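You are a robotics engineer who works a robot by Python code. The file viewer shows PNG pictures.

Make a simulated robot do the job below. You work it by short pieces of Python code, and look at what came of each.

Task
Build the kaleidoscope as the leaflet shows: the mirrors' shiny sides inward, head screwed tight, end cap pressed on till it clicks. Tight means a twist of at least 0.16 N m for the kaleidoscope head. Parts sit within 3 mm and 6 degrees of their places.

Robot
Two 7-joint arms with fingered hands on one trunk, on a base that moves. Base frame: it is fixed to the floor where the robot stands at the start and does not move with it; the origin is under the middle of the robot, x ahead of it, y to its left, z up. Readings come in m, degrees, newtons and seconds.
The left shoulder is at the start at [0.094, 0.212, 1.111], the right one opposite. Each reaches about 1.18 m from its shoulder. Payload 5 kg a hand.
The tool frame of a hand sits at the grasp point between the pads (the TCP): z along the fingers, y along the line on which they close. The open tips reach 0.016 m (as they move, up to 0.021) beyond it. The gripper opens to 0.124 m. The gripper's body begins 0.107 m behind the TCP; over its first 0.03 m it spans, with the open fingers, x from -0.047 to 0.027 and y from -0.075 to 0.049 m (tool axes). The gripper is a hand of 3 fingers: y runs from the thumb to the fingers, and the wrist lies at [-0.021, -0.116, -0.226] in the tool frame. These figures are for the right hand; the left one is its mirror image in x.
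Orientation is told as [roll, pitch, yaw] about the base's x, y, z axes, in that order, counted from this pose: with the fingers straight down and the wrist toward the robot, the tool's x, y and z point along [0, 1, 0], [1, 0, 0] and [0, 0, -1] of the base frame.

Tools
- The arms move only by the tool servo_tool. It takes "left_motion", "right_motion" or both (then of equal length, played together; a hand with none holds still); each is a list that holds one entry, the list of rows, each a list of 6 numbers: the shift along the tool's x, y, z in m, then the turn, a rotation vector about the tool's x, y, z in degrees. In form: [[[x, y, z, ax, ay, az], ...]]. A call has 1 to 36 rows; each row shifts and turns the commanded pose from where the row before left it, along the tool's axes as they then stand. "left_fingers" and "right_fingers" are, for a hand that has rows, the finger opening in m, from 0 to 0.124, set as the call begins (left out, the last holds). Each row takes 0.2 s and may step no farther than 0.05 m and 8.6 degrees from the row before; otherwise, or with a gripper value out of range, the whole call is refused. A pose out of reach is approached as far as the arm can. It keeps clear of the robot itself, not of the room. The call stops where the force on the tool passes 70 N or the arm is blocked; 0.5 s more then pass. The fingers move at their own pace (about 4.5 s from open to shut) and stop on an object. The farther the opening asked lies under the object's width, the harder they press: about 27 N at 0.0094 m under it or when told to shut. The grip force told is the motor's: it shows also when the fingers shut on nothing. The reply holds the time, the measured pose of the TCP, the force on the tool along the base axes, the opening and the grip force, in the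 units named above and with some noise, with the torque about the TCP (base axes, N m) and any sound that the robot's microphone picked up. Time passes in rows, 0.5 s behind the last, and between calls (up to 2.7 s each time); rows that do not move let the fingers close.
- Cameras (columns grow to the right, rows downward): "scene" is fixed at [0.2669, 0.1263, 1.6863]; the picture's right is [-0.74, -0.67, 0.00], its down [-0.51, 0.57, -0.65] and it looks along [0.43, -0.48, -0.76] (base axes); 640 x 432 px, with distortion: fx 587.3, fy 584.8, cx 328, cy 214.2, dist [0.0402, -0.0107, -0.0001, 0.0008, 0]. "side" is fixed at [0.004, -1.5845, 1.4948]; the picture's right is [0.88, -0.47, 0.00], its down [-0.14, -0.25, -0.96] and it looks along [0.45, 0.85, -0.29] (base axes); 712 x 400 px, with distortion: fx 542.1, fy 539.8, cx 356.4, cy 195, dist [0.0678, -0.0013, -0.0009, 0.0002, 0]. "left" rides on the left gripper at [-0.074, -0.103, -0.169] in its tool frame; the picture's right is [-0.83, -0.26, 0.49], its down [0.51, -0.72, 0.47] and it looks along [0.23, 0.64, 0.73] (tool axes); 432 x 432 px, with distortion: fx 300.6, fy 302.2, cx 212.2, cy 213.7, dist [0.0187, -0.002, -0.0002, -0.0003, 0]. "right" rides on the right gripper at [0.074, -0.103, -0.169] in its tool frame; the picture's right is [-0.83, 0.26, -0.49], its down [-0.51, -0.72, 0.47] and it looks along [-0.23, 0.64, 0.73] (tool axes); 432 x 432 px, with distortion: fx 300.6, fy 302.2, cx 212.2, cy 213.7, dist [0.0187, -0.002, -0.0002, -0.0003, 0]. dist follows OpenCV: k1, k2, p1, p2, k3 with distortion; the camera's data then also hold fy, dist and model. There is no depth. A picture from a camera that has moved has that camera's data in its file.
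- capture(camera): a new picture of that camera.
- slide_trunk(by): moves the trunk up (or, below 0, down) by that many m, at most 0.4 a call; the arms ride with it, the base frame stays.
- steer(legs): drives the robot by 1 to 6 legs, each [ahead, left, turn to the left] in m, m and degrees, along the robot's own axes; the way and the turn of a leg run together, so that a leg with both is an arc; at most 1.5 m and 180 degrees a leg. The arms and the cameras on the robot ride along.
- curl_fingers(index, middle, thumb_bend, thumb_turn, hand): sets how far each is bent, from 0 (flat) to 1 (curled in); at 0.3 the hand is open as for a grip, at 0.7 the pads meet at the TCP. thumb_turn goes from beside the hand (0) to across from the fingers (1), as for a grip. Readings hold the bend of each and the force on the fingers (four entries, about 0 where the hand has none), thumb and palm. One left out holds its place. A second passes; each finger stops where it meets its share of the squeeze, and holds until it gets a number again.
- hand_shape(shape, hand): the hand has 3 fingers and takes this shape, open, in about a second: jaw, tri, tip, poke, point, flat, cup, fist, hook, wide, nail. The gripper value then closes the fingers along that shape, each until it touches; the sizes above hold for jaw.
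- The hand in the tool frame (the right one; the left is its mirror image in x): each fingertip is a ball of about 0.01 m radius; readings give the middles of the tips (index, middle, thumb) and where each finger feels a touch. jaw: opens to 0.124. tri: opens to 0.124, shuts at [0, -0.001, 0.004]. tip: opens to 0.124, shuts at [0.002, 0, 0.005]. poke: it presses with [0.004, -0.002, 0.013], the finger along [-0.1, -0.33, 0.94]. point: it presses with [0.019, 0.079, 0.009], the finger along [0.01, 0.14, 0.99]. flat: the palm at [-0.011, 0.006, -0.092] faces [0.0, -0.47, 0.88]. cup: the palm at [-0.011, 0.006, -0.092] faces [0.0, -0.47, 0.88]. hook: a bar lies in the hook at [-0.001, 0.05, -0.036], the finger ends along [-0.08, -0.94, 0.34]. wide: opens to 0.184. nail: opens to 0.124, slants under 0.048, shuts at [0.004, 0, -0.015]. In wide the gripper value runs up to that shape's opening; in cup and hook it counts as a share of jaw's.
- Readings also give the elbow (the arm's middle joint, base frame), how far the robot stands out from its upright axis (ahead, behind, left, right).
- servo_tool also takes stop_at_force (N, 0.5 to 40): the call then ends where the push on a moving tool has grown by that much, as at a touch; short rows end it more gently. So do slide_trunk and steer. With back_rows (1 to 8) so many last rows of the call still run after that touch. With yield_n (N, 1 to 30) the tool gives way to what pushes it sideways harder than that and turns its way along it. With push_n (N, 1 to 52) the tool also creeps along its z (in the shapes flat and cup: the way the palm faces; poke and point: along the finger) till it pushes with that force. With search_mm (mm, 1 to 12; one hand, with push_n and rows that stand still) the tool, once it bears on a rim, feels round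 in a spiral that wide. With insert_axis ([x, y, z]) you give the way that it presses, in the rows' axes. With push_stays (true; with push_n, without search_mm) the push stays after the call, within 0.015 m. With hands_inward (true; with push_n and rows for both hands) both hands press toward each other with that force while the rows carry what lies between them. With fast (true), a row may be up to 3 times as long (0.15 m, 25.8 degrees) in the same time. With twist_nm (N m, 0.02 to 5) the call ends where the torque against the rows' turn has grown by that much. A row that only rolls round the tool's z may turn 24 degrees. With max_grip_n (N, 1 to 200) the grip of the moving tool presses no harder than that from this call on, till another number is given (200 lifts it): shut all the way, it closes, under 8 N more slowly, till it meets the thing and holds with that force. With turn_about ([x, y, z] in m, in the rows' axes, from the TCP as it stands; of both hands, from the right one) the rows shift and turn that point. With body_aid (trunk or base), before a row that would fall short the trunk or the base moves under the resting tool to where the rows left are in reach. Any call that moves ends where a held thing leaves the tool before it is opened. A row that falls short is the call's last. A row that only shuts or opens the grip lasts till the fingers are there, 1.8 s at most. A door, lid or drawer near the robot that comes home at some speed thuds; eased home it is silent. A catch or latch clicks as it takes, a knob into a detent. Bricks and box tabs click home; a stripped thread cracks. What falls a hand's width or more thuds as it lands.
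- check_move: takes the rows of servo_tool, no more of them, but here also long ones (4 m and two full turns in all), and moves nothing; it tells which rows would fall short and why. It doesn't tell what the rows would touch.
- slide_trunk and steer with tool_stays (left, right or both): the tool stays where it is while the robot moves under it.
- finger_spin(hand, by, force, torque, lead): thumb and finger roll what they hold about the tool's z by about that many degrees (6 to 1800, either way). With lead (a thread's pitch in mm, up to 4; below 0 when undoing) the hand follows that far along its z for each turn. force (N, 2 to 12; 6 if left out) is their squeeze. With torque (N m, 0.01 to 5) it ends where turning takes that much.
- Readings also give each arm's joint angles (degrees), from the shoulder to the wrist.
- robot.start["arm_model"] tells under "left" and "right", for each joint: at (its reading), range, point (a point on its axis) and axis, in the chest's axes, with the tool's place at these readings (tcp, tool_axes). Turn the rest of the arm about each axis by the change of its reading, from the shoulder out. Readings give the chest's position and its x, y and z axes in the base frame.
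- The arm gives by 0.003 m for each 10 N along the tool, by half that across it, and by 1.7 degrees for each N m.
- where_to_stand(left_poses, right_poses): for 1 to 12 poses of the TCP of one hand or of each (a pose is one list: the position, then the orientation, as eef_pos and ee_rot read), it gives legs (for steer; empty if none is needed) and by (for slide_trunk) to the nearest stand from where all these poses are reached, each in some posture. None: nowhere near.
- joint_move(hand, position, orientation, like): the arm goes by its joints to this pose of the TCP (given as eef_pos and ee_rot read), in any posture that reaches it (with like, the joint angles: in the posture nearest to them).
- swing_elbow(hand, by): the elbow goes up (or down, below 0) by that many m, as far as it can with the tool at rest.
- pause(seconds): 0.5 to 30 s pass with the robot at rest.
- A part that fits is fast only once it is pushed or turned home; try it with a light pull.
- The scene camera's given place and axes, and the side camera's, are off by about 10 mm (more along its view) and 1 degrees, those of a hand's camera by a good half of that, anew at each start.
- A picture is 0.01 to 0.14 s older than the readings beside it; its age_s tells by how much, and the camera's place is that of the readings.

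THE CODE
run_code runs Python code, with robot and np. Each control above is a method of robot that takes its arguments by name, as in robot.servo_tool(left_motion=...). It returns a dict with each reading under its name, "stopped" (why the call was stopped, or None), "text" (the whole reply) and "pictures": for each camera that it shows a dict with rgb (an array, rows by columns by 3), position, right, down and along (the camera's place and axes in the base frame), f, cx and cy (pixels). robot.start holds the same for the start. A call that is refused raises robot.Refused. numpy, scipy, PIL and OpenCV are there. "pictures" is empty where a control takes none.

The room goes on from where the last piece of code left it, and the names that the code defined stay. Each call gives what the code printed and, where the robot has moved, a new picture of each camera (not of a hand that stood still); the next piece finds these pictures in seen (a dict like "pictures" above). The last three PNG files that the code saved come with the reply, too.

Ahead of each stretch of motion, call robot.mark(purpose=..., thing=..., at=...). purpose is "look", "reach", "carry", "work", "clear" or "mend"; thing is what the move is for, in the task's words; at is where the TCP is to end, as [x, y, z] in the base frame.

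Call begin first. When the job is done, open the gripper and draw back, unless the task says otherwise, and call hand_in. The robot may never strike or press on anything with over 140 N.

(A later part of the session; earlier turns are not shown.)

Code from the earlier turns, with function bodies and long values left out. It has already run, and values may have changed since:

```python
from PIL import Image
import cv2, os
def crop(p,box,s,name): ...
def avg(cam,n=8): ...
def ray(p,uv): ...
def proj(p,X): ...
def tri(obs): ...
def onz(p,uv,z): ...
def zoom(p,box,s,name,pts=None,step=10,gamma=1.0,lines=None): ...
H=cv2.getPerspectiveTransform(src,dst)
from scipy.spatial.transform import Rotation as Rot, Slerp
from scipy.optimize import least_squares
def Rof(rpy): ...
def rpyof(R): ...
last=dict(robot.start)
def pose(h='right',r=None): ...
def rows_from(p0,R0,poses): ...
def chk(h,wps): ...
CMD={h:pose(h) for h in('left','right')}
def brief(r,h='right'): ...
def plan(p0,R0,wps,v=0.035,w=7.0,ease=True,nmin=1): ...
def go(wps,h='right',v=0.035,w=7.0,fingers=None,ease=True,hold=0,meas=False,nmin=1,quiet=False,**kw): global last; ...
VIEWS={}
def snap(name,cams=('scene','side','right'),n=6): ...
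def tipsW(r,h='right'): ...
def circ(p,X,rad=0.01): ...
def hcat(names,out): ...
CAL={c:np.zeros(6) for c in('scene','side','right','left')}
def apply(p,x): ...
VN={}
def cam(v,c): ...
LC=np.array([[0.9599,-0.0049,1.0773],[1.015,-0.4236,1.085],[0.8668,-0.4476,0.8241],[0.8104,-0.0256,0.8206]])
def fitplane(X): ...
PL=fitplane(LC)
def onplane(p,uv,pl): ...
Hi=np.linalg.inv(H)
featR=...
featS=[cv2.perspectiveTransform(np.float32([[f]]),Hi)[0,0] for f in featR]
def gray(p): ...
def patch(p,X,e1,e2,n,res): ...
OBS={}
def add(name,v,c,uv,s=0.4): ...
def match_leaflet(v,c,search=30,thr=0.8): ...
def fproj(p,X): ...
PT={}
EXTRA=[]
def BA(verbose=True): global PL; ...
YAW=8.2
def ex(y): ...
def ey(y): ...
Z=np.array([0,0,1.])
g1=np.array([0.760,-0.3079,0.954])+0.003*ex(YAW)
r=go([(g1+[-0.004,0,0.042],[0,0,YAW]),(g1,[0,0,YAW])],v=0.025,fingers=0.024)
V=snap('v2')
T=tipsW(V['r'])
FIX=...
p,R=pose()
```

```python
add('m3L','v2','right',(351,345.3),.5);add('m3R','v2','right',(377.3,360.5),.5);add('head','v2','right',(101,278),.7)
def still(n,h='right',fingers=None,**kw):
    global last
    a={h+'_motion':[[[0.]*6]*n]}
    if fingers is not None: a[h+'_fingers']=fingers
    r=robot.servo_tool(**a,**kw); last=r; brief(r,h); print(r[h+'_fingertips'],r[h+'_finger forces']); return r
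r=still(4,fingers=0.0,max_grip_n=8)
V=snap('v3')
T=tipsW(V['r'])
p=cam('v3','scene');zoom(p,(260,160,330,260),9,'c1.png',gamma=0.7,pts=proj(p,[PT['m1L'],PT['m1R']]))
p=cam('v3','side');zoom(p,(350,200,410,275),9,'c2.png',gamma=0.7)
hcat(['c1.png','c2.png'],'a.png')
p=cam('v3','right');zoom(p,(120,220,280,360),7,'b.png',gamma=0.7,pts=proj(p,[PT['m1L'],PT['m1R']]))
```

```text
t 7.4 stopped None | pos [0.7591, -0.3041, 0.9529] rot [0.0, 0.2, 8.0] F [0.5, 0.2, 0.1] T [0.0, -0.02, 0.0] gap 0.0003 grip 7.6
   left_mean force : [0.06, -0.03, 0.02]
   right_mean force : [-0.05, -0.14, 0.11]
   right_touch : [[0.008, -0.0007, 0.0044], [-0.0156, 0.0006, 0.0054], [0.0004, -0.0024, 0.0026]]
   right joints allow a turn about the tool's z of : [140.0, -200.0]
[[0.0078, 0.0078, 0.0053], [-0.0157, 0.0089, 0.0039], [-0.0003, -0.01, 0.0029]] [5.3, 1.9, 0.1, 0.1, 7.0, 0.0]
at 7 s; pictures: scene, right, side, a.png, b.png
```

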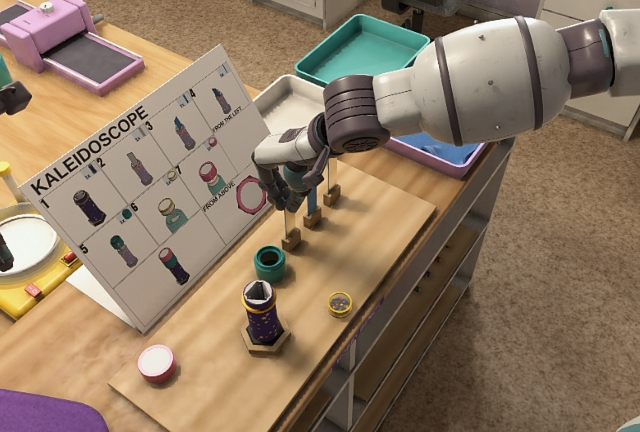

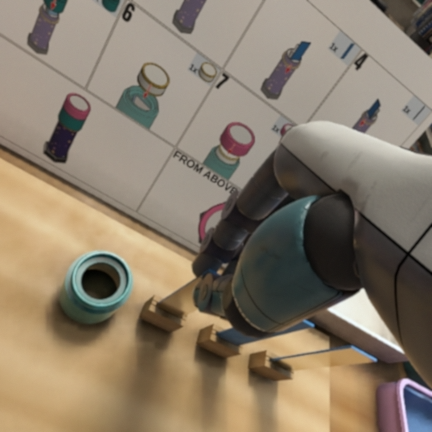

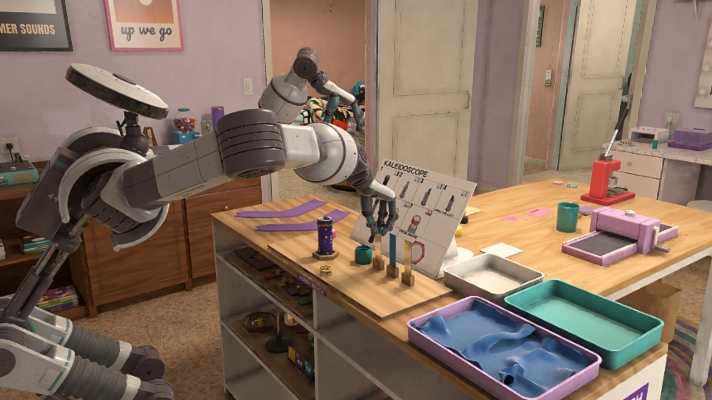

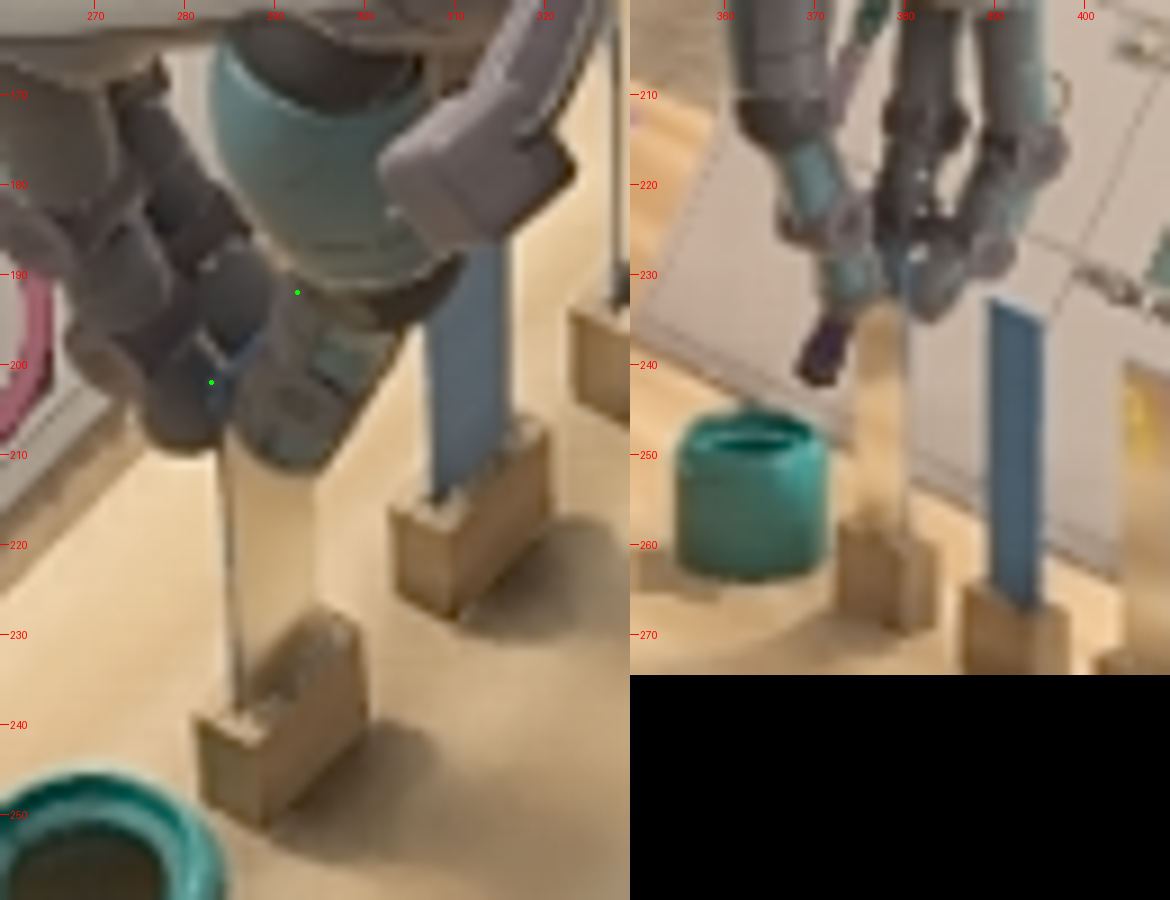

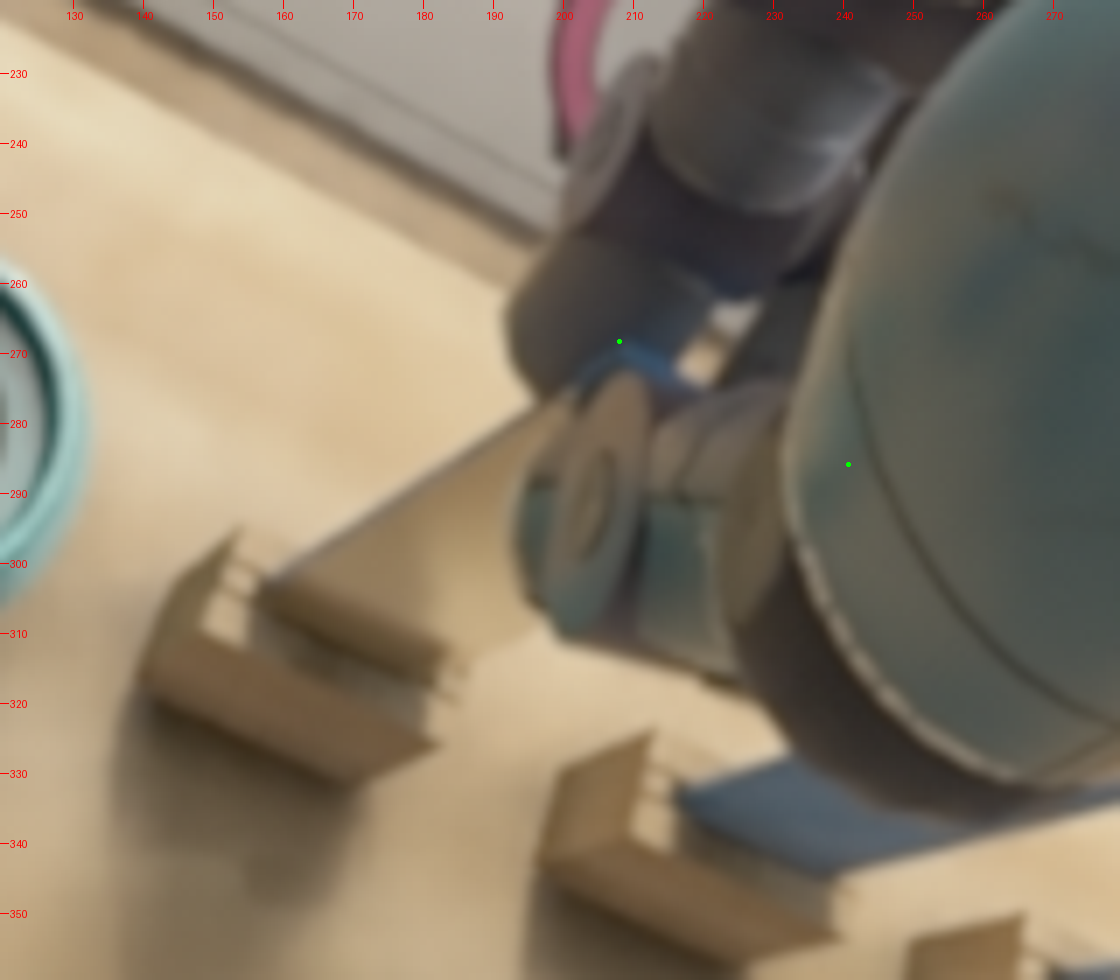

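```python
robot.mark(purpose='carry',thing='first mirror',at=[0.673,-0.146,0.97])
r=go([(g1+[0,0,0.07],[0,0,YAW])],v=0.012)
print(r['right_fingertips'],r['right_finger forces'])
V=snap('v4')
p0,R=pose()
M=np.array([[0.0088,0,-0.007],[-0.0178,0,-0.007],[-0.0178,0,0.118],[0.0088,0,0.118],[0.0088,0,-0.007]])@R.T+p0
p=cam('v4','scene');zoom(p,(260,140,320,240),9,'c1.png',gamma=1,pts=proj(p,M))
p=cam('v4','side');zoom(p,(350,190,410,275),9,'c2.png',gamma=1,pts=proj(p,M))
hcat(['c1.png','c2.png'],'a.png')
p=cam('v4','right');zoom(p,(120,240,240,350),9,'b.png',gamma=1,pts=proj(p,M))
```

```text
t 9.3 stopped None | pos [0.7584, -0.3036, 1.0232] rot [0.0, 0.2, 8.0] F [0.2, 0.2, 0.5] T [0.0, -0.02, -0.01] gap 0.0002 grip 8.0
   right_touch : [[0.0078, -0.0001, 0.0038], [-0.0159, 0.0008, 0.0044], [0.0001, -0.002, 0.0039]]
   right joints allow a turn about the tool's z of : [140.0, -170.0]
[[0.0083, 0.0068, 0.0049], [-0.0157, 0.0089, 0.0039], [-0.0003, -0.01, 0.0029]] [4.8, 2.1, 0.0, 0.0, 6.9, 0.1]
at 9 s; pictures: scene, right, side, a.png, b.png
```

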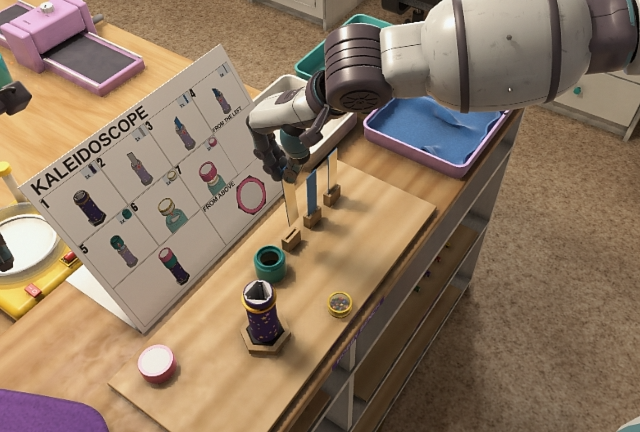

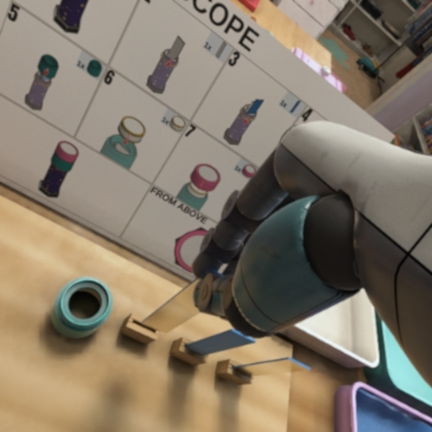

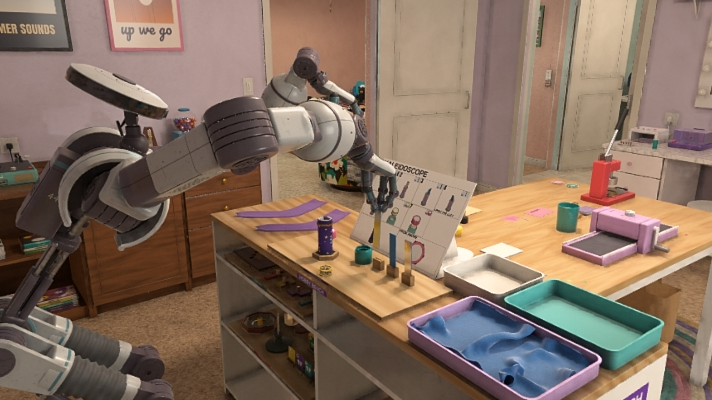

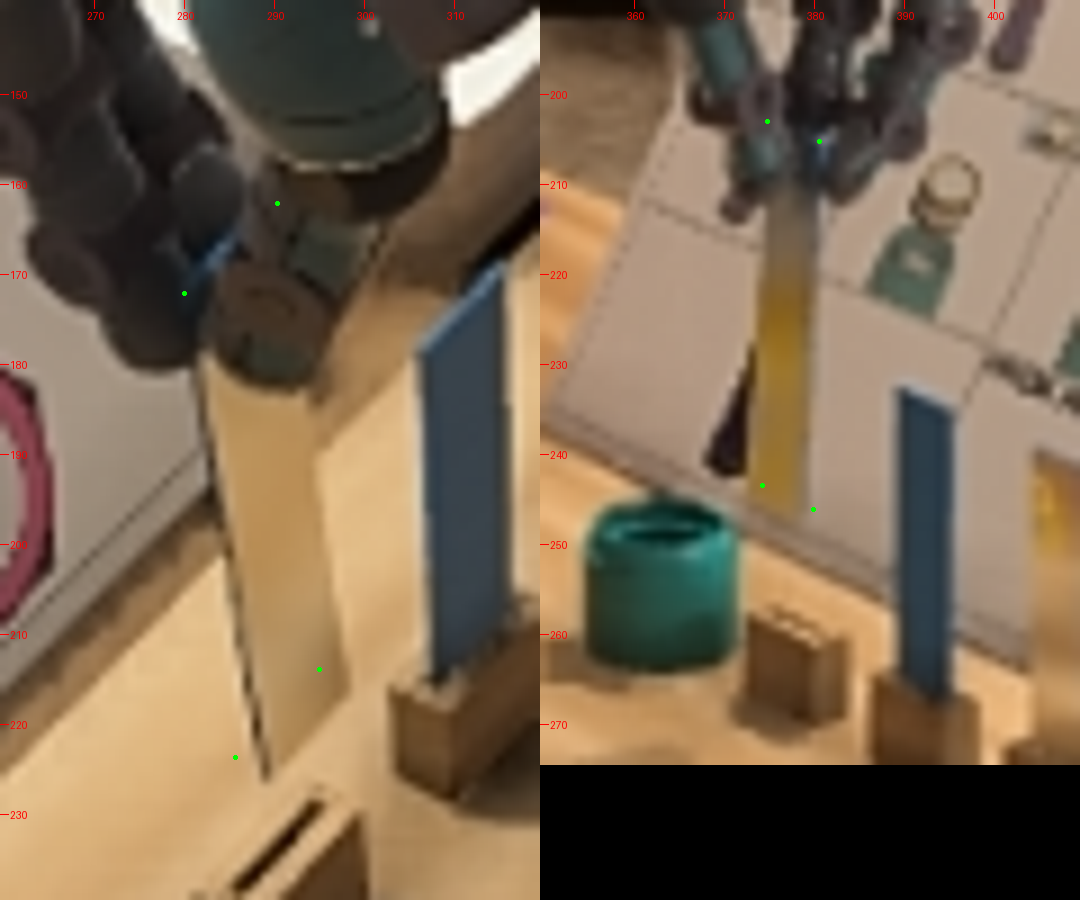

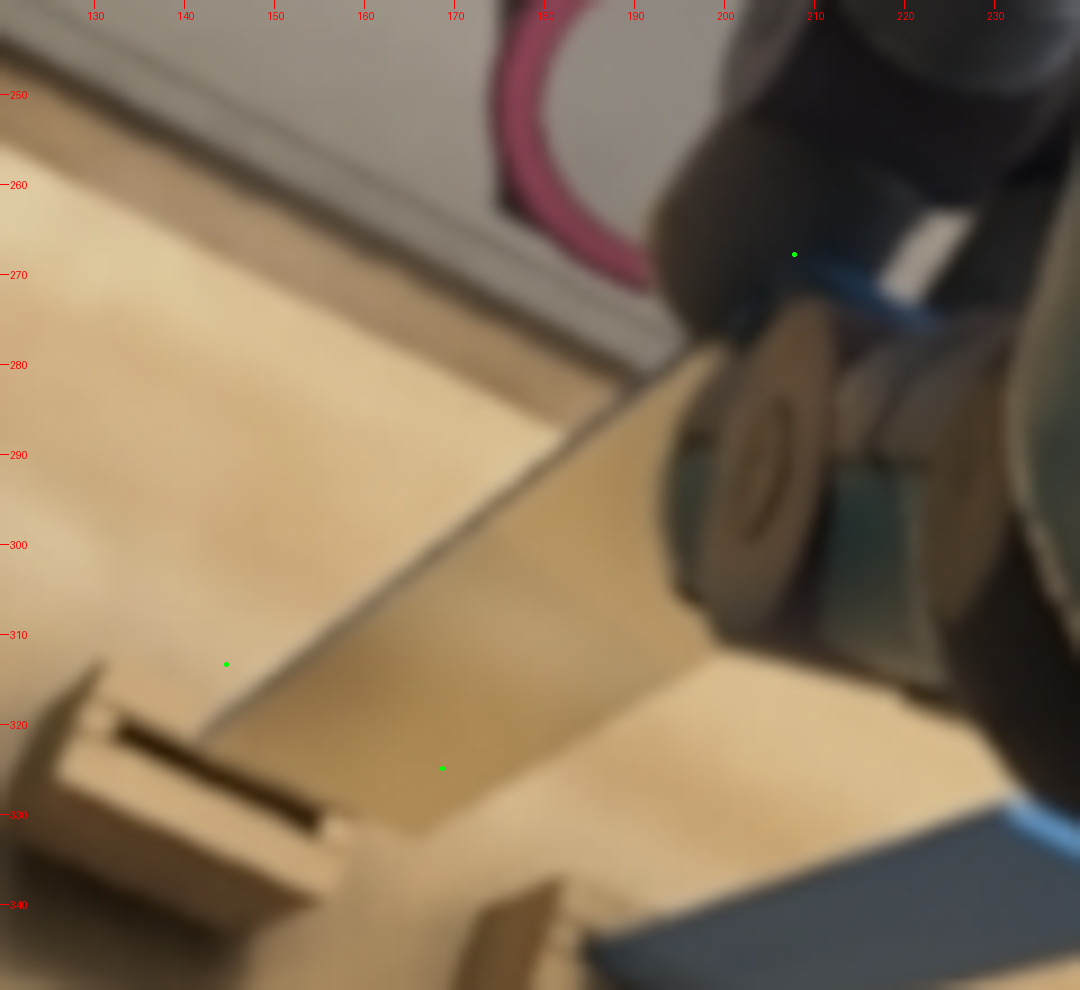

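```python
print(match_leaflet('v4','right',search=8)); BA(False)
MW,ML=0.0264,0.127
def mcorn(x,L=None):
    L=L or ML
    Rm=Rot.from_rotvec(x[3:6]).as_matrix()
    loc={'TL':[MW/2,0,0],'TR':[-MW/2,0,0],'BL':[MW/2,0,L],'BR':[-MW/2,0,L]}
    return {k:x[:3]+Rm@np.array(v) for k,v in loc.items()}
def fitmirror(obs,lines=(),fitL=False,ycon=-0.0008,x0=None):
    def res(x):
        C=mcorn(x,x[6] if fitL else None); out=[]
        for v,c,k,uv,s in obs:
            p,R=pose('right',VIEWS[v]['r']); out+=list((fproj(cam(v,c),p+R@C[k])-uv)/s)
        for v,c,k,uv,s in lines:
            p,R=pose('right',VIEWS[v]['r']); a,b=[fproj(cam(v,c),p+R@C[j]) for j in k]; d=(b-a)/np.linalg.norm(b-a); e=np.array(uv)-a
            out.append((d[0]*e[1]-d[1]*e[0])/s)
        Rm=Rot.from_rotvec(x[3:6]).as_matrix()
        out.append(((x[:3]+Rm@[0.004,0,0.011])[1]-ycon)/0.0007); out.append((x[6]-ML)/0.01)
        return np.array(out)
    s=least_squares(res,np.r_[-0.0045,0,-0.007,0,0,0,ML],x_scale=[.001]*3+[.01]*3+[.001])
    sd=np.sqrt(np.diag(np.linalg.inv(s.jac.T@s.jac)))
    C=mcorn(s.x,s.x[6])
    print('top',s.x[:3],'rot deg',np.degrees(s.x[3:6]),'+-',np.degrees(sd[3:6]),'L',s.x[6],'bottom',(C['BL']+C['BR'])/2); print(s.fun.round(1))
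    return s.x
ob1=[('v4','right','BL',(141.3,321.3),.6),('v4','right','BR',(165.3,332.8),.8),('v4','right','TL',(208.5,268),.8),
('v4','scene','BL',(289.2,226.3),.4),('v4','scene','BR',(298.2,216.3),.5),('v4','scene','TL',(280,171.5),.7),
('v4','side','BL',(372.7,245.3),.6),('v4','side','BR',(378.5,247.5),.6),('v4','side','TR',(380.8,205.5),.6)]
mx=fitmirror(ob1,fitL=True)
for n in PT:
    if n[0]!='L': print(n,PT[n])
```

```text
20
top [-0.0048  0.0002 -0.0075] rot deg [ 2.9515 -0.1471 -0.0569] +- [0.3734 0.338  1.4951] L 0.1290988824564899 bottom [-0.0051 -0.0064  0.1214]
[ 0.1  0.4  0.2 -0.  -0.   0.5 -0.5 -0.2  0.   0.3 -0.   0.2 -0.1 -0.5 -0.4  0.4 -0.2 -0.8  0.6  0.2]
head [ 0.7462 -0.2424  0.8747]
m2L [ 0.7676 -0.3599  0.9596]
m2R [ 0.7712 -0.386   0.9597]
m1L [ 0.7581 -0.2953  0.9596]
m1R [ 0.762  -0.3216  0.9597]
m3L [ 0.7773 -0.4234  0.9595]
m3R [ 0.7808 -0.4509  0.9597]
cell [ 0.6089 -0.2676  0.848 ]
A1 [ 0.6789 -0.1624  0.9547]
A2 [ 0.6723 -0.1676  0.9531]
B1 [ 0.6455 -0.1582  0.9563]
C1 [ 0.6659 -0.1322  0.9552]
C2 [ 0.6752 -0.1351  0.9543]
hexb [ 0.6318 -0.1764  0.8416]
tube [ 0.6634 -0.1503  0.9554]
at 9 s; pictures: none, as the robot has not moved
```

```python
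ML=0.129
TC=np.array([0.6634,-0.1503,0.955]); TY=8.4
def tool_for(mx,bottom,yaw):
    Rw=Rof([0,0,yaw]); Rm=Rot.from_rotvec(mx[3:6]).as_matrix(); R=Rw@Rm.T
    b=mx[:3]+Rm@[0,0,ML]
    return np.array(bottom)-R@b,R
pt,Rt=tool_for(mx,TC+0.0100*ey(TY)+0.008*Z,TY); print(pt,rpyof(Rt))
pc=CMD['right'][0]
mid=pc*0.4+pt*0.6; mid[2]=pt[2]+0.008
near=pc*0.12+pt*0.88; near[2]=pt[2]+0.009
r=go([(mid,Rt),(near,Rt),(pt,Rt)],v=0.022)
print(r['right_fingertips'],r['right_finger forces'])
V=snap('v5')
def showm(v,mx,g=0.7,extra=None):
    p0,R=pose('right',VIEWS[v]['r']); C=mcorn(mx); M=np.array([C[k] for k in('TL','TR','BR','BL')])@R.T+p0
    def bx(p,X,w,h):
        u,vv=proj(p,X)[0]; return (int(u-w),int(vv-h),int(u+w),int(vv+h))
    E=lambda p:None if extra is None else [proj(p,e) for e in extra]
    p=cam(v,'scene');zoom(p,bx(p,TC+0.015*Z,22,30),15,'c1.png',gamma=g,pts=proj(p,M),step=5,lines=E(p))
    p=cam(v,'side');zoom(p,bx(p,TC+0.06*Z,18,32),14,'c2.png',gamma=g,pts=proj(p,M),step=5)
    hcat(['c1.png','c2.png'],'a.png')
    p=cam(v,'right');zoom(p,bx(p,TC+0.015*Z,42,36),14,'b.png',gamma=g,pts=proj(p,M),step=5,lines=E(p))
showm('v5',mx)
```

```text
[ 0.6728 -0.1441  1.0845] [ 0.1487 -2.9514  8.3393]
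t 12.0 stopped None | pos [0.6715, -0.1437, 1.0862] rot [0.2, -2.9, 8.3] F [-0.8, -0.1, -0.3] T [-0.01, -0.02, 0.01] gap 0.0002 grip 7.8
   right_touch : [[0.0076, -0.0002, 0.0048], [-0.0163, 0.0008, 0.0032], [-0.0007, -0.0022, 0.0035]]
   right joints allow a turn about the tool's z of : [80.0, -170.0]
[[0.0076, 0.0081, 0.005], [-0.0157, 0.0089, 0.0039], [-0.0003, -0.01, 0.0029]] [4.7, 2.2, 0.0, 0.0, 7.0, 0.0]
at 12 s; pictures: scene, right, side, a.png, b.png
```

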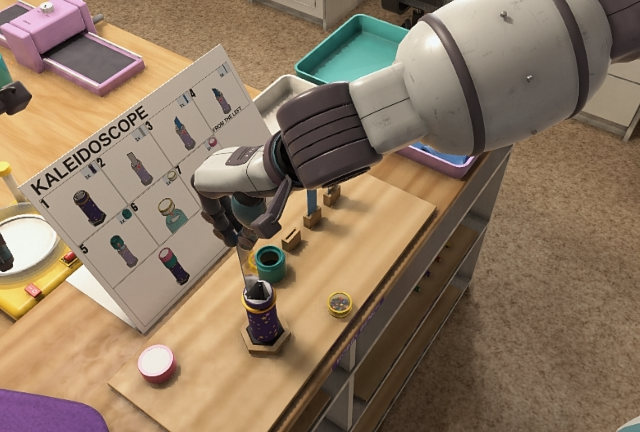

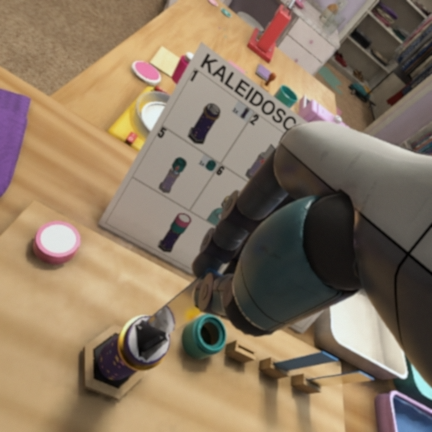

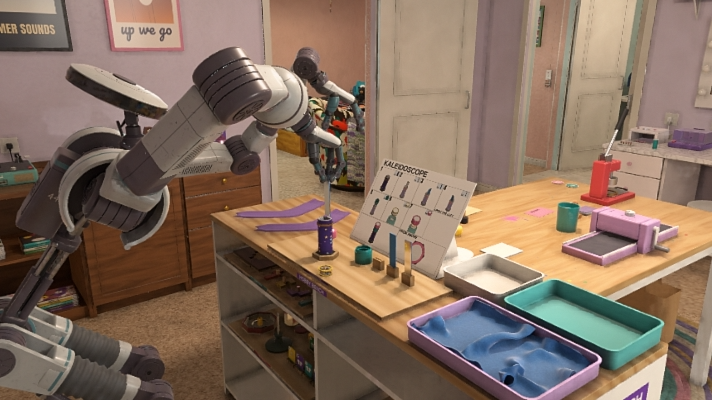

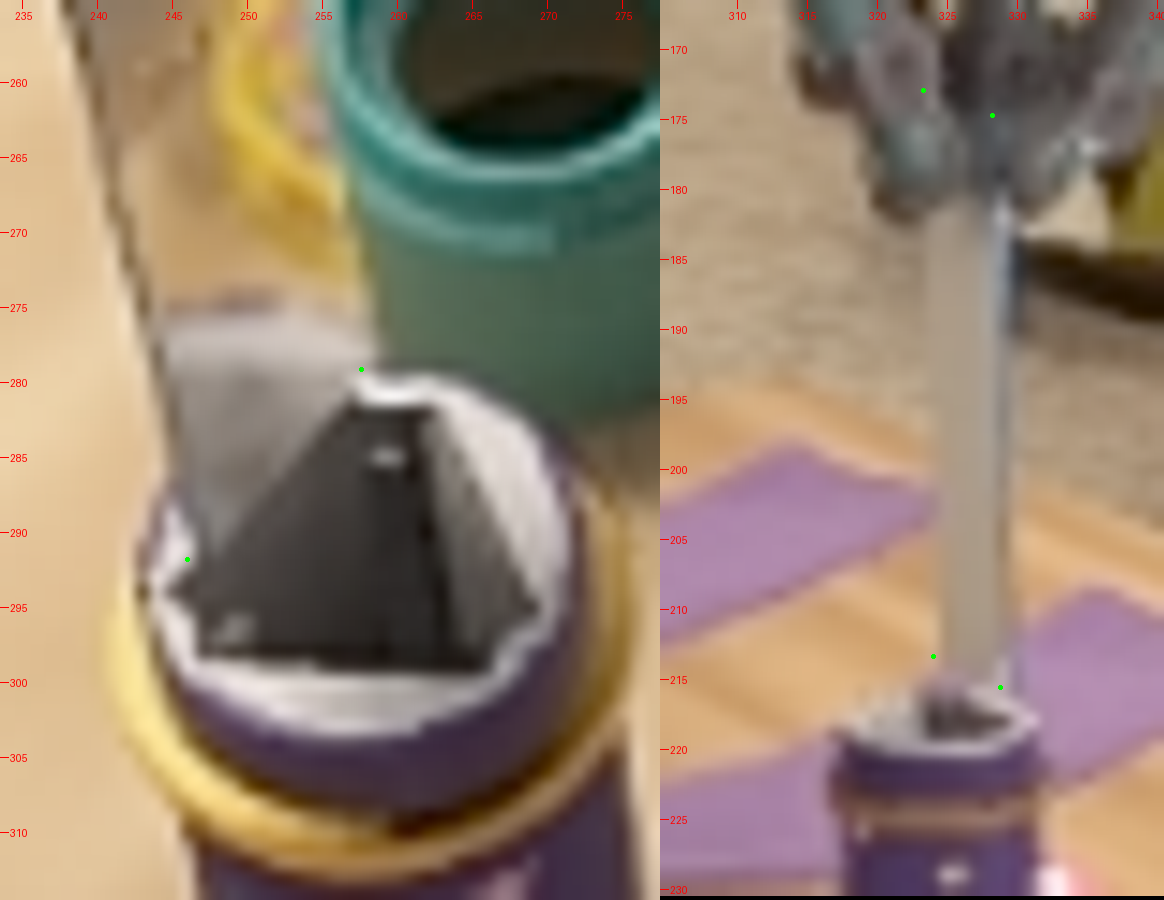

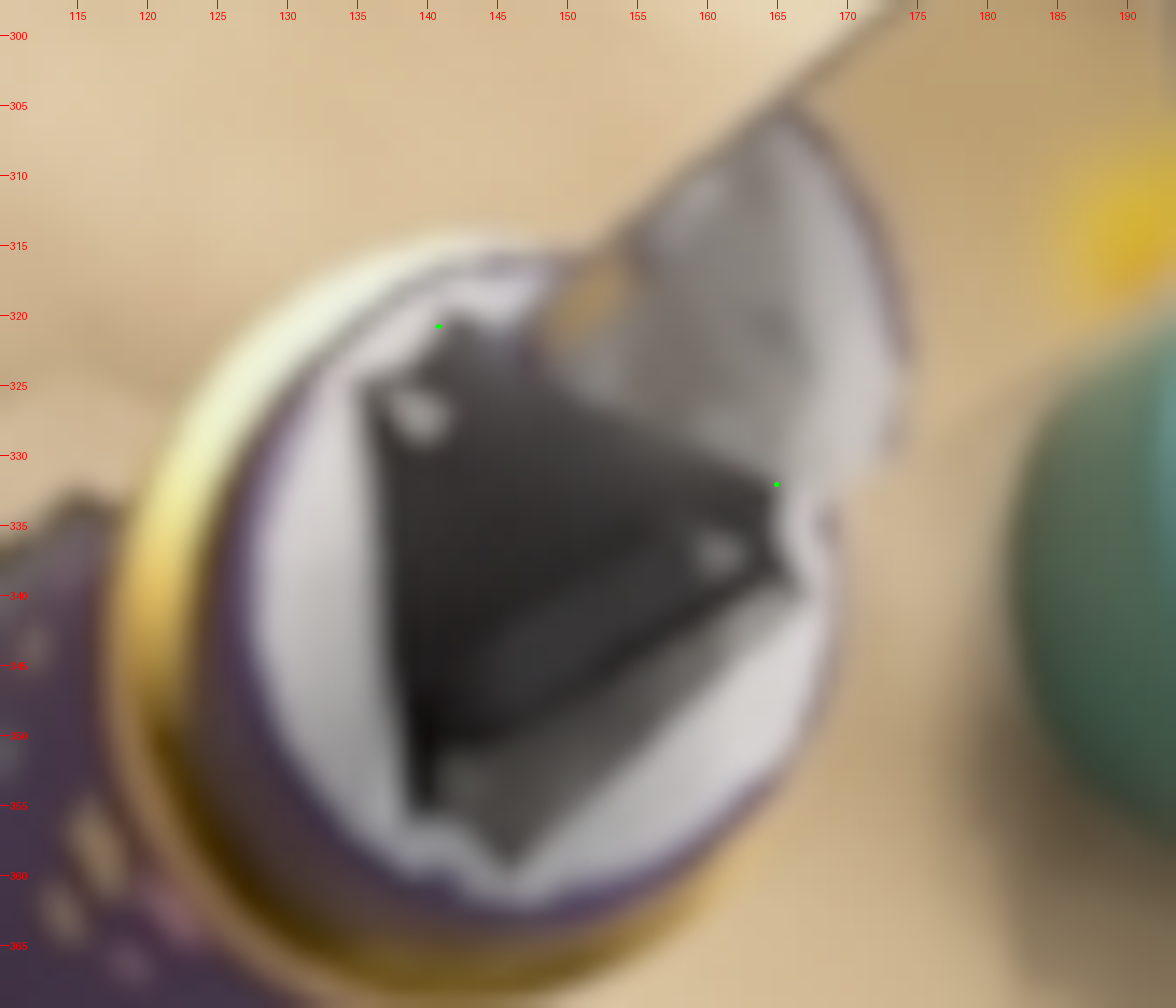

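```python
print(match_leaflet('v5','right',search=8))
for n,uv in dict(C2=(142,319.8),C1=(135,324.8),B2=(138.7,356.3),B1=(146,359.7),A2=(167.5,340)).items(): add(n,'v5','right',uv,.6)
add('B2','v0','scene',(266.5,299.2),.5)
for n,a,b,c in [('ribA',(259.2,284.9),(39.7,187.6),(160.8,337)),('ribC',(249,296.4),(15.3,174.2),(139.7,327.3)),('ribB',(265,297),(13.5,195.7),(142.5,353))]:
    add(n,'v0','scene',a,.4);add(n,'v1','right',b,.5);add(n,'v5','right',c,.5)
add('tube','v5','right',(147.8,339.3),.5)
add('cap','v0','scene',(155.5,360),.4);add('cap','v5','right',(58.2,239),.8)
BA()
for n in ['A1','A2','B1','B2','C1','C2','ribA','ribB','ribC']:
    d=PT[n]-PT['tube']; print(n,'radial',(d@ey(TY)).round(4),'lat',(d@ex(TY)).round(4),'dz',d[2].round(4),'r',np.hypot(*d[:2]).round(4),'ang',np.degrees(np.arctan2(d[1],d[0])).round(1))
zoom(VIEWS['v4']['right'],(130,255,230,345),7,'c1.png',gamma=.8);zoom(VIEWS['v5']['right'],(130,255,230,345),7,'c2.png',gamma=.8);hcat(['c1.png','c2.png'],'a.png')
def topview(p,c,yaw,half=0.026,res=0.0001,g=0.6):
    n=int(half/res); t=np.arange(-n,n+1)*res; A,B=np.meshgrid(t,t)
    W=c-A.reshape(-1,1)*ex(yaw)-B.reshape(-1,1)*ey(yaw)
    uv=fproj(p,W).reshape(2*n+1,2*n+1,2).astype(np.float32)
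    im=cv2.remap(np.float32(p['rgb']),uv[...,0],uv[...,1],cv2.INTER_CUBIC)
    im=np.uint8(255*(np.clip(im,0,255)/255)**g)
    k=int(round(0.005/res))
    for i in range(n%k,2*n+1,k):
        for j in range(n%k,2*n+1,k): im[max(i-1,0):i+1,max(j-1,0):j+1]=(255,0,0)
    im[n-3:n+3,n-3:n+3]=(0,255,0)
    return im
Image.fromarray(np.hstack([topview(cam(*k),PT['tube'],TY) for k in[('v0','scene'),('v1','right'),('v5','right')]])).save('b.png')
```

```text
11
('v0', 'left') 9 rms 0.06 []
('v0', 'right') 24 rms 0.22 []
('v0', 'scene') 57 rms 0.12 []
('v0', 'side') 41 rms 0.15 []
('v1', 'right') 34 rms 0.18 [('L36', [-0.0, 1.0])]
('v2', 'right') 17 rms 0.1 []
('v4', 'right') 20 rms 0.14 []
('v5', 'right') 21 rms 0.22 []
fix v1 scene [0.4 0.6]; fix v1 scene [0.2 0.7]; fix v1 scene [ 0. -1.]; fix v1 right [-0.8  0.2]; fix v1 right [-1.5 -0. ]; fix v1 right [ 1.3 -0.1]; fix v1 side [-0.4  0.7]; fix v1 side [-0.3  0.1]; fix v1 side [0.3 0.3]; fix v2 right [0.4 0.5]; fix v2 right [ 0.2 -1.6]; fix v2 scene [0.4 0.2]; fix v2 scene [-0.3 -0.3]; 
scene [ 7.6693  2.2996 12.0973] [-0.1534 -1.0947 -0.1267]
side [-0.1736 -7.0571  9.3452] [0.0018 0.2615 0.1824]
right [ 1.6056 -1.6563  1.2311] [-0.0286  0.4221  0.5651]
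left [7.7073 3.6372 9.3152] [-0.0692  0.0172  0.4962]
head [ 0.7459 -0.2423  0.8754] sd mm [1.  0.6 1.5]
m2L [ 0.7673 -0.3598  0.9597] sd mm [1.  0.8 1.1]
m2R [ 0.7709 -0.3858  0.9598] sd mm [1.  0.8 1.1]
m1L [ 0.758  -0.2953  0.9597] sd mm [0.8 0.5 1.1]
m1R [ 0.7618 -0.3216  0.9598] sd mm [1.  0.8 1.1]
m3L [ 0.7768 -0.4232  0.9596] sd mm [0.9 0.8 1.1]
m3R [ 0.7803 -0.4505  0.9597] sd mm [0.9 0.8 1.1]
cell [ 0.6088 -0.2674  0.8488] sd mm [0.9 0.8 1.5]
A1 [ 0.6787 -0.1627  0.9557] sd mm [1.1 0.7 1.7]
A2 [ 0.6719 -0.1681  0.9549] sd mm [1.  0.6 1.6]
B1 [ 0.6458 -0.1582  0.957 ] sd mm [0.9 0.6 1.5]
C1 [ 0.6662 -0.1326  0.9563] sd mm [1.  0.6 1.5]
C2 [ 0.6746 -0.1358  0.956 ] sd mm [1.  0.6 1.5]
hexb [ 0.6317 -0.1764  0.843 ] sd mm [1.2 0.9 2.6]
tube [ 0.6626 -0.1506  0.9563] sd mm [0.9 0.7 1.5]
B2 [ 0.6464 -0.1516  0.9523] sd mm [1.7 1.2 4.1]
ribA [ 0.6717 -0.1616  0.9528] sd mm [0.9 0.6 1.4]
ribC [ 0.6687 -0.1384  0.9522] sd mm [0.9 0.6 1.4]
ribB [ 0.6505 -0.153   0.9525] sd mm [0.9 0.6 1.4]
cap [ 0.7448 -0.0013  0.8528] sd mm [2.  0.8 3.4]
A1 radial 0.0142 lat -0.0143 dz -0.0005 r 0.0202 ang -36.9
A2 radial 0.0067 lat -0.0187 dz -0.0013 r 0.0199 ang -61.8
B1 radial -0.0177 lat -0.0051 dz 0.0007 r 0.0184 ang -155.5
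B2 radial -0.0161 lat 0.0014 dz -0.004 r 0.0162 ang -176.5
C1 radial 0.0062 lat 0.0173 dz 0.0001 r 0.0184 ang 78.7
C2 radial 0.0141 lat 0.0129 dz -0.0003 r 0.0191 ang 50.8
ribA radial 0.0075 lat -0.0122 dz -0.0035 r 0.0143 ang -50.1
ribB radial -0.0123 lat -0.0006 dz -0.0037 r 0.0123 ang -168.8
ribC radial 0.0079 lat 0.0112 dz -0.0041 r 0.0137 ang 63.1
at 12 s; pictures: a.png, b.png
```

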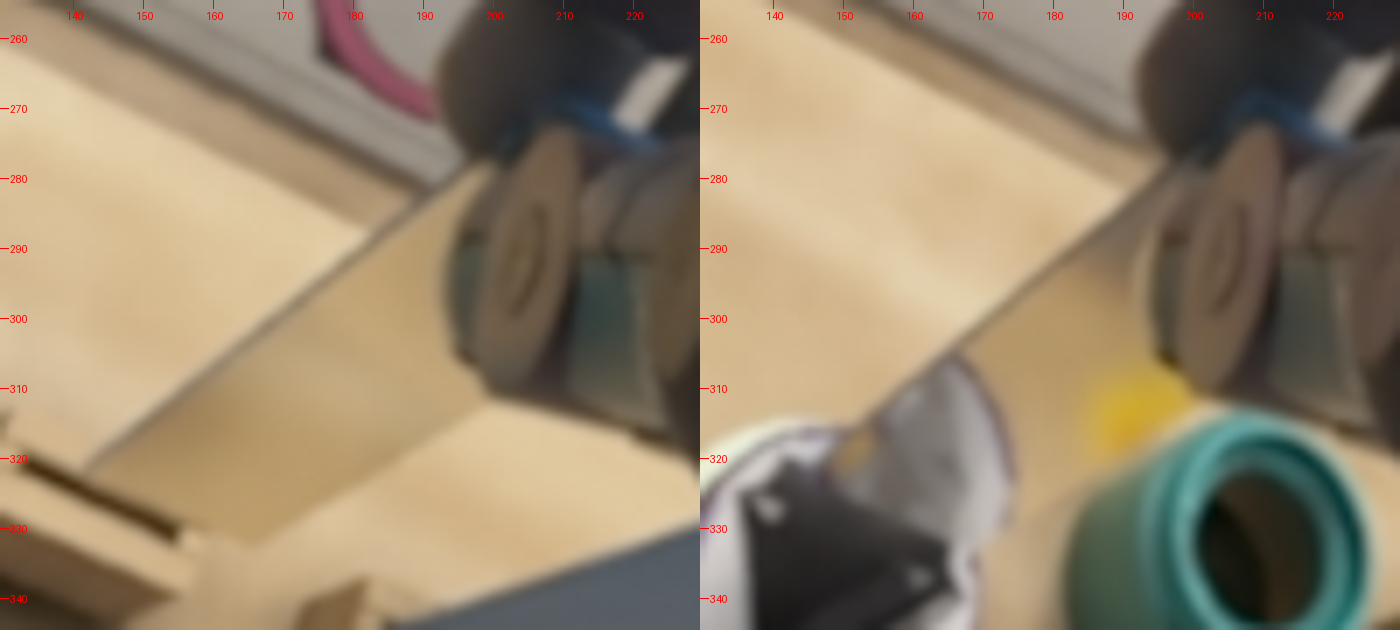

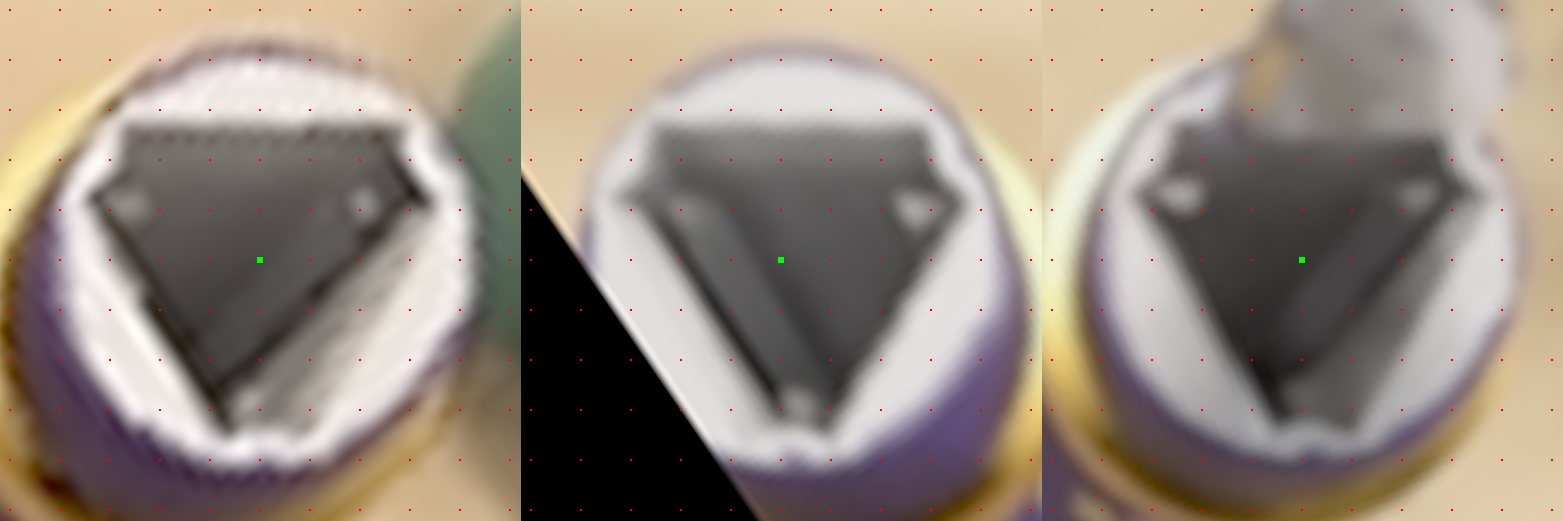

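```python
from scipy.ndimage import map_coordinates, gaussian_filter1d
TC=PT['tube']+0.0006*ey(TY)-0.0007*ex(TY); print(TC)
def edgepts(v,c,mx,k,ts,mode,half=3.0,s=0.5):
    p0,R=pose('right',VIEWS[v]['r']); C=mcorn(mx); p=cam(v,c); g=gray(p)
    a,b=[p0+R@C[j] for j in k]; ua,ub=fproj(p,a),fproj(p,b); d=(ub-ua)/np.linalg.norm(ub-ua); n=np.array([-d[1],d[0]]); out=[];offs=[]
    o=np.arange(-half-3,half+3.01,0.1)
    for t in ts:
        u=fproj(p,a+(b-a)*t)
        prof=np.mean([map_coordinates(g,(u+e*d+np.outer(o,n)).T[::-1],order=3) for e in(-1.5,-.75,0,.75,1.5)],0)
        sc=gaussian_filter1d(prof,8,order=2,truncate=6) if mode=='ridge' else np.abs(gaussian_filter1d(prof,6,order=1))
        sc[np.abs(o)>half]=-1e9; i=sc.argmax(); out.append((v,c,k,u+o[i]*n,s)); offs.append(o[i])
    print(v,c,k,np.round(offs,1)); return out
def report(v,mx,yaw):
    p0,R=pose('right',VIEWS[v]['r'] if v else last); C=mcorn(mx); W={k:p0+R@x-TC for k,x in C.items()}
    for k in W: print(k,'rad %.1f lat %.1f z %.1f'%(1e3*W[k]@ey(yaw),1e3*W[k]@ex(yaw),1e3*W[k][2]),end=' | ')
    print()
l4=edgepts('v4','right',mx,('TL','BL'),np.linspace(.4,.9,6),'ridge')+edgepts('v4','scene',mx,('TL','BL'),np.linspace(.55,.9,6),'ridge')
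l5=edgepts('v5','right',mx,('TL','BL'),np.linspace(.25,.7,6),'ridge')+edgepts('v5','scene',mx,('TL','BL'),np.linspace(.3,.8,6),'ridge')
l5+=edgepts('v5','right',mx,('BL','BR'),np.linspace(.4,.85,4),'edge')+edgepts('v5','scene',mx,('BL','BR'),np.linspace(.2,.85,4),'edge')
edgepts('v5','side',mx,('TL','BL'),np.linspace(.3,.9,6),'edge',2);edgepts('v5','side',mx,('TR','BR'),np.linspace(.3,.9,6),'ridge',2)
m4=fitmirror(ob1,l4,fitL=True)
m5=fitmirror([('v5','right','TL',(208,268),.8)],l5[:12])
report('v5',m4,TY);report('v5',m5,TY)
```

```text
[ 0.6633 -0.1512  0.9563]
v4 right ('TL', 'BL') [-0.4 -0.4 -0.4 -0.5 -0.6 -0.5]
v4 scene ('TL', 'BL') [-0.4 -0.3 -0.  -0.1 -0.2 -0.1]
v5 right ('TL', 'BL') [-1.7 -1.6 -1.6 -1.9 -2.3 -1.9]
v5 scene ('TL', 'BL') [-0.7 -1.  -0.8 -0.9 -1.1 -1.4]
v5 right ('BL', 'BR') [0.6 0.6 0.4 0.3]
v5 scene ('BL', 'BR') [0.8 0.7 0.6 0.5]
v5 side ('TL', 'BL') [-0.1 -0.1 -0.1 -0.   0.1 -0.4]
v5 side ('TR', 'BR') [-1.8 -1.  -0.6 -0.3 -0.4 -0.7]
top [-0.005   0.0001 -0.0075] rot deg [ 3.0721 -0.0879 -0.4398] +- [0.3667 0.3136 1.4016] L 0.12883190709869358 bottom [-0.0052 -0.0068  0.1211]
[ 0.5  0.8  0.6  0.   0.3  0.8 -0.1 -0.1  0.2  0.3 -0.1  0.3 -0.1 -0.4 -0.3  0.5 -0.1 -0.7 -0.1 -0.1 -0.1 -0.3 -0.5 -0.4 -0.4 -0.2  0.4  0.2  0.
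  0.2  0.5 -0. ]
top [-0.0046 -0.0003 -0.0083] rot deg [ 1.9647 -1.8895 -1.7464] +- [ 3.0871  1.7794 22.8364] L 0.129 bottom [-0.0089 -0.0047  0.1206]
[ 0.7  0.8 -1.  -0.3  0.2  0.  -0.4  0.8  0.  -0.4  0.3  0.3  0.1 -0.3 -0.   0. ]
TL rad 8.9 lat 14.4 z 137.5 | TR rad 9.1 lat -12.0 z 137.4 | BL rad 8.5 lat 14.6 z 8.5 | BR rad 8.7 lat -11.8 z 8.4 | 
TL rad 8.2 lat 14.8 z 137.8 | TR rad 8.9 lat -11.6 z 138.6 | BL rad 10.3 lat 10.9 z 8.9 | BR rad 11.0 lat -15.4 z 9.7 |
at 12 s; pictures: none, as the robot has not moved
```

```python
ls=edgepts('v5','side',mx,('TL','BL'),np.linspace(.3,.9,4),'edge',2,s=.7)+edgepts('v5','side',mx,('TR','BR'),np.linspace(.5,.9,4),'ridge',2,s=.7)
m5=fitmirror([('v5','right','TL',(208.5,268.3),.8),('v5','scene','BL',(247.3,292.3),.5)],l5+ls)
report('v5',m5,TY)
showm('v5',m5,g=0.9)
```

```text
v5 side ('TL', 'BL') [-0.1  1.7  0.4 -0.4]
v5 side ('TR', 'BR') [-0.6 -0.4 -0.3 -0.7]
top [-0.0051  0.0003 -0.0072] rot deg [ 3.2493 -0.7151 -3.0955] +- [0.2639 0.3327 1.6613] L 0.129 bottom [-0.0069 -0.007   0.1215]
[ 0.3  1.   0.1 -0.6 -0.7 -0.2  0.1 -0.3 -0.8  0.2  0.3 -0.1  0.5  0.5  0.3 -0.1 -0.8 -0.3 -0.2  0.1  0.   0.2  0.5  0.7 -0.3  2.3  0.5 -0.6 -0.4
 -0.1  0.1 -0.5  0.3  0. ]
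TL rad 8.5 lat 14.3 z 137.0 | TR rad 9.8 lat -12.1 z 137.3 | BL rad 7.7 lat 12.9 z 8.0 | BR rad 9.1 lat -13.4 z 8.3 |
at 12 s; pictures: a.png, b.png
```

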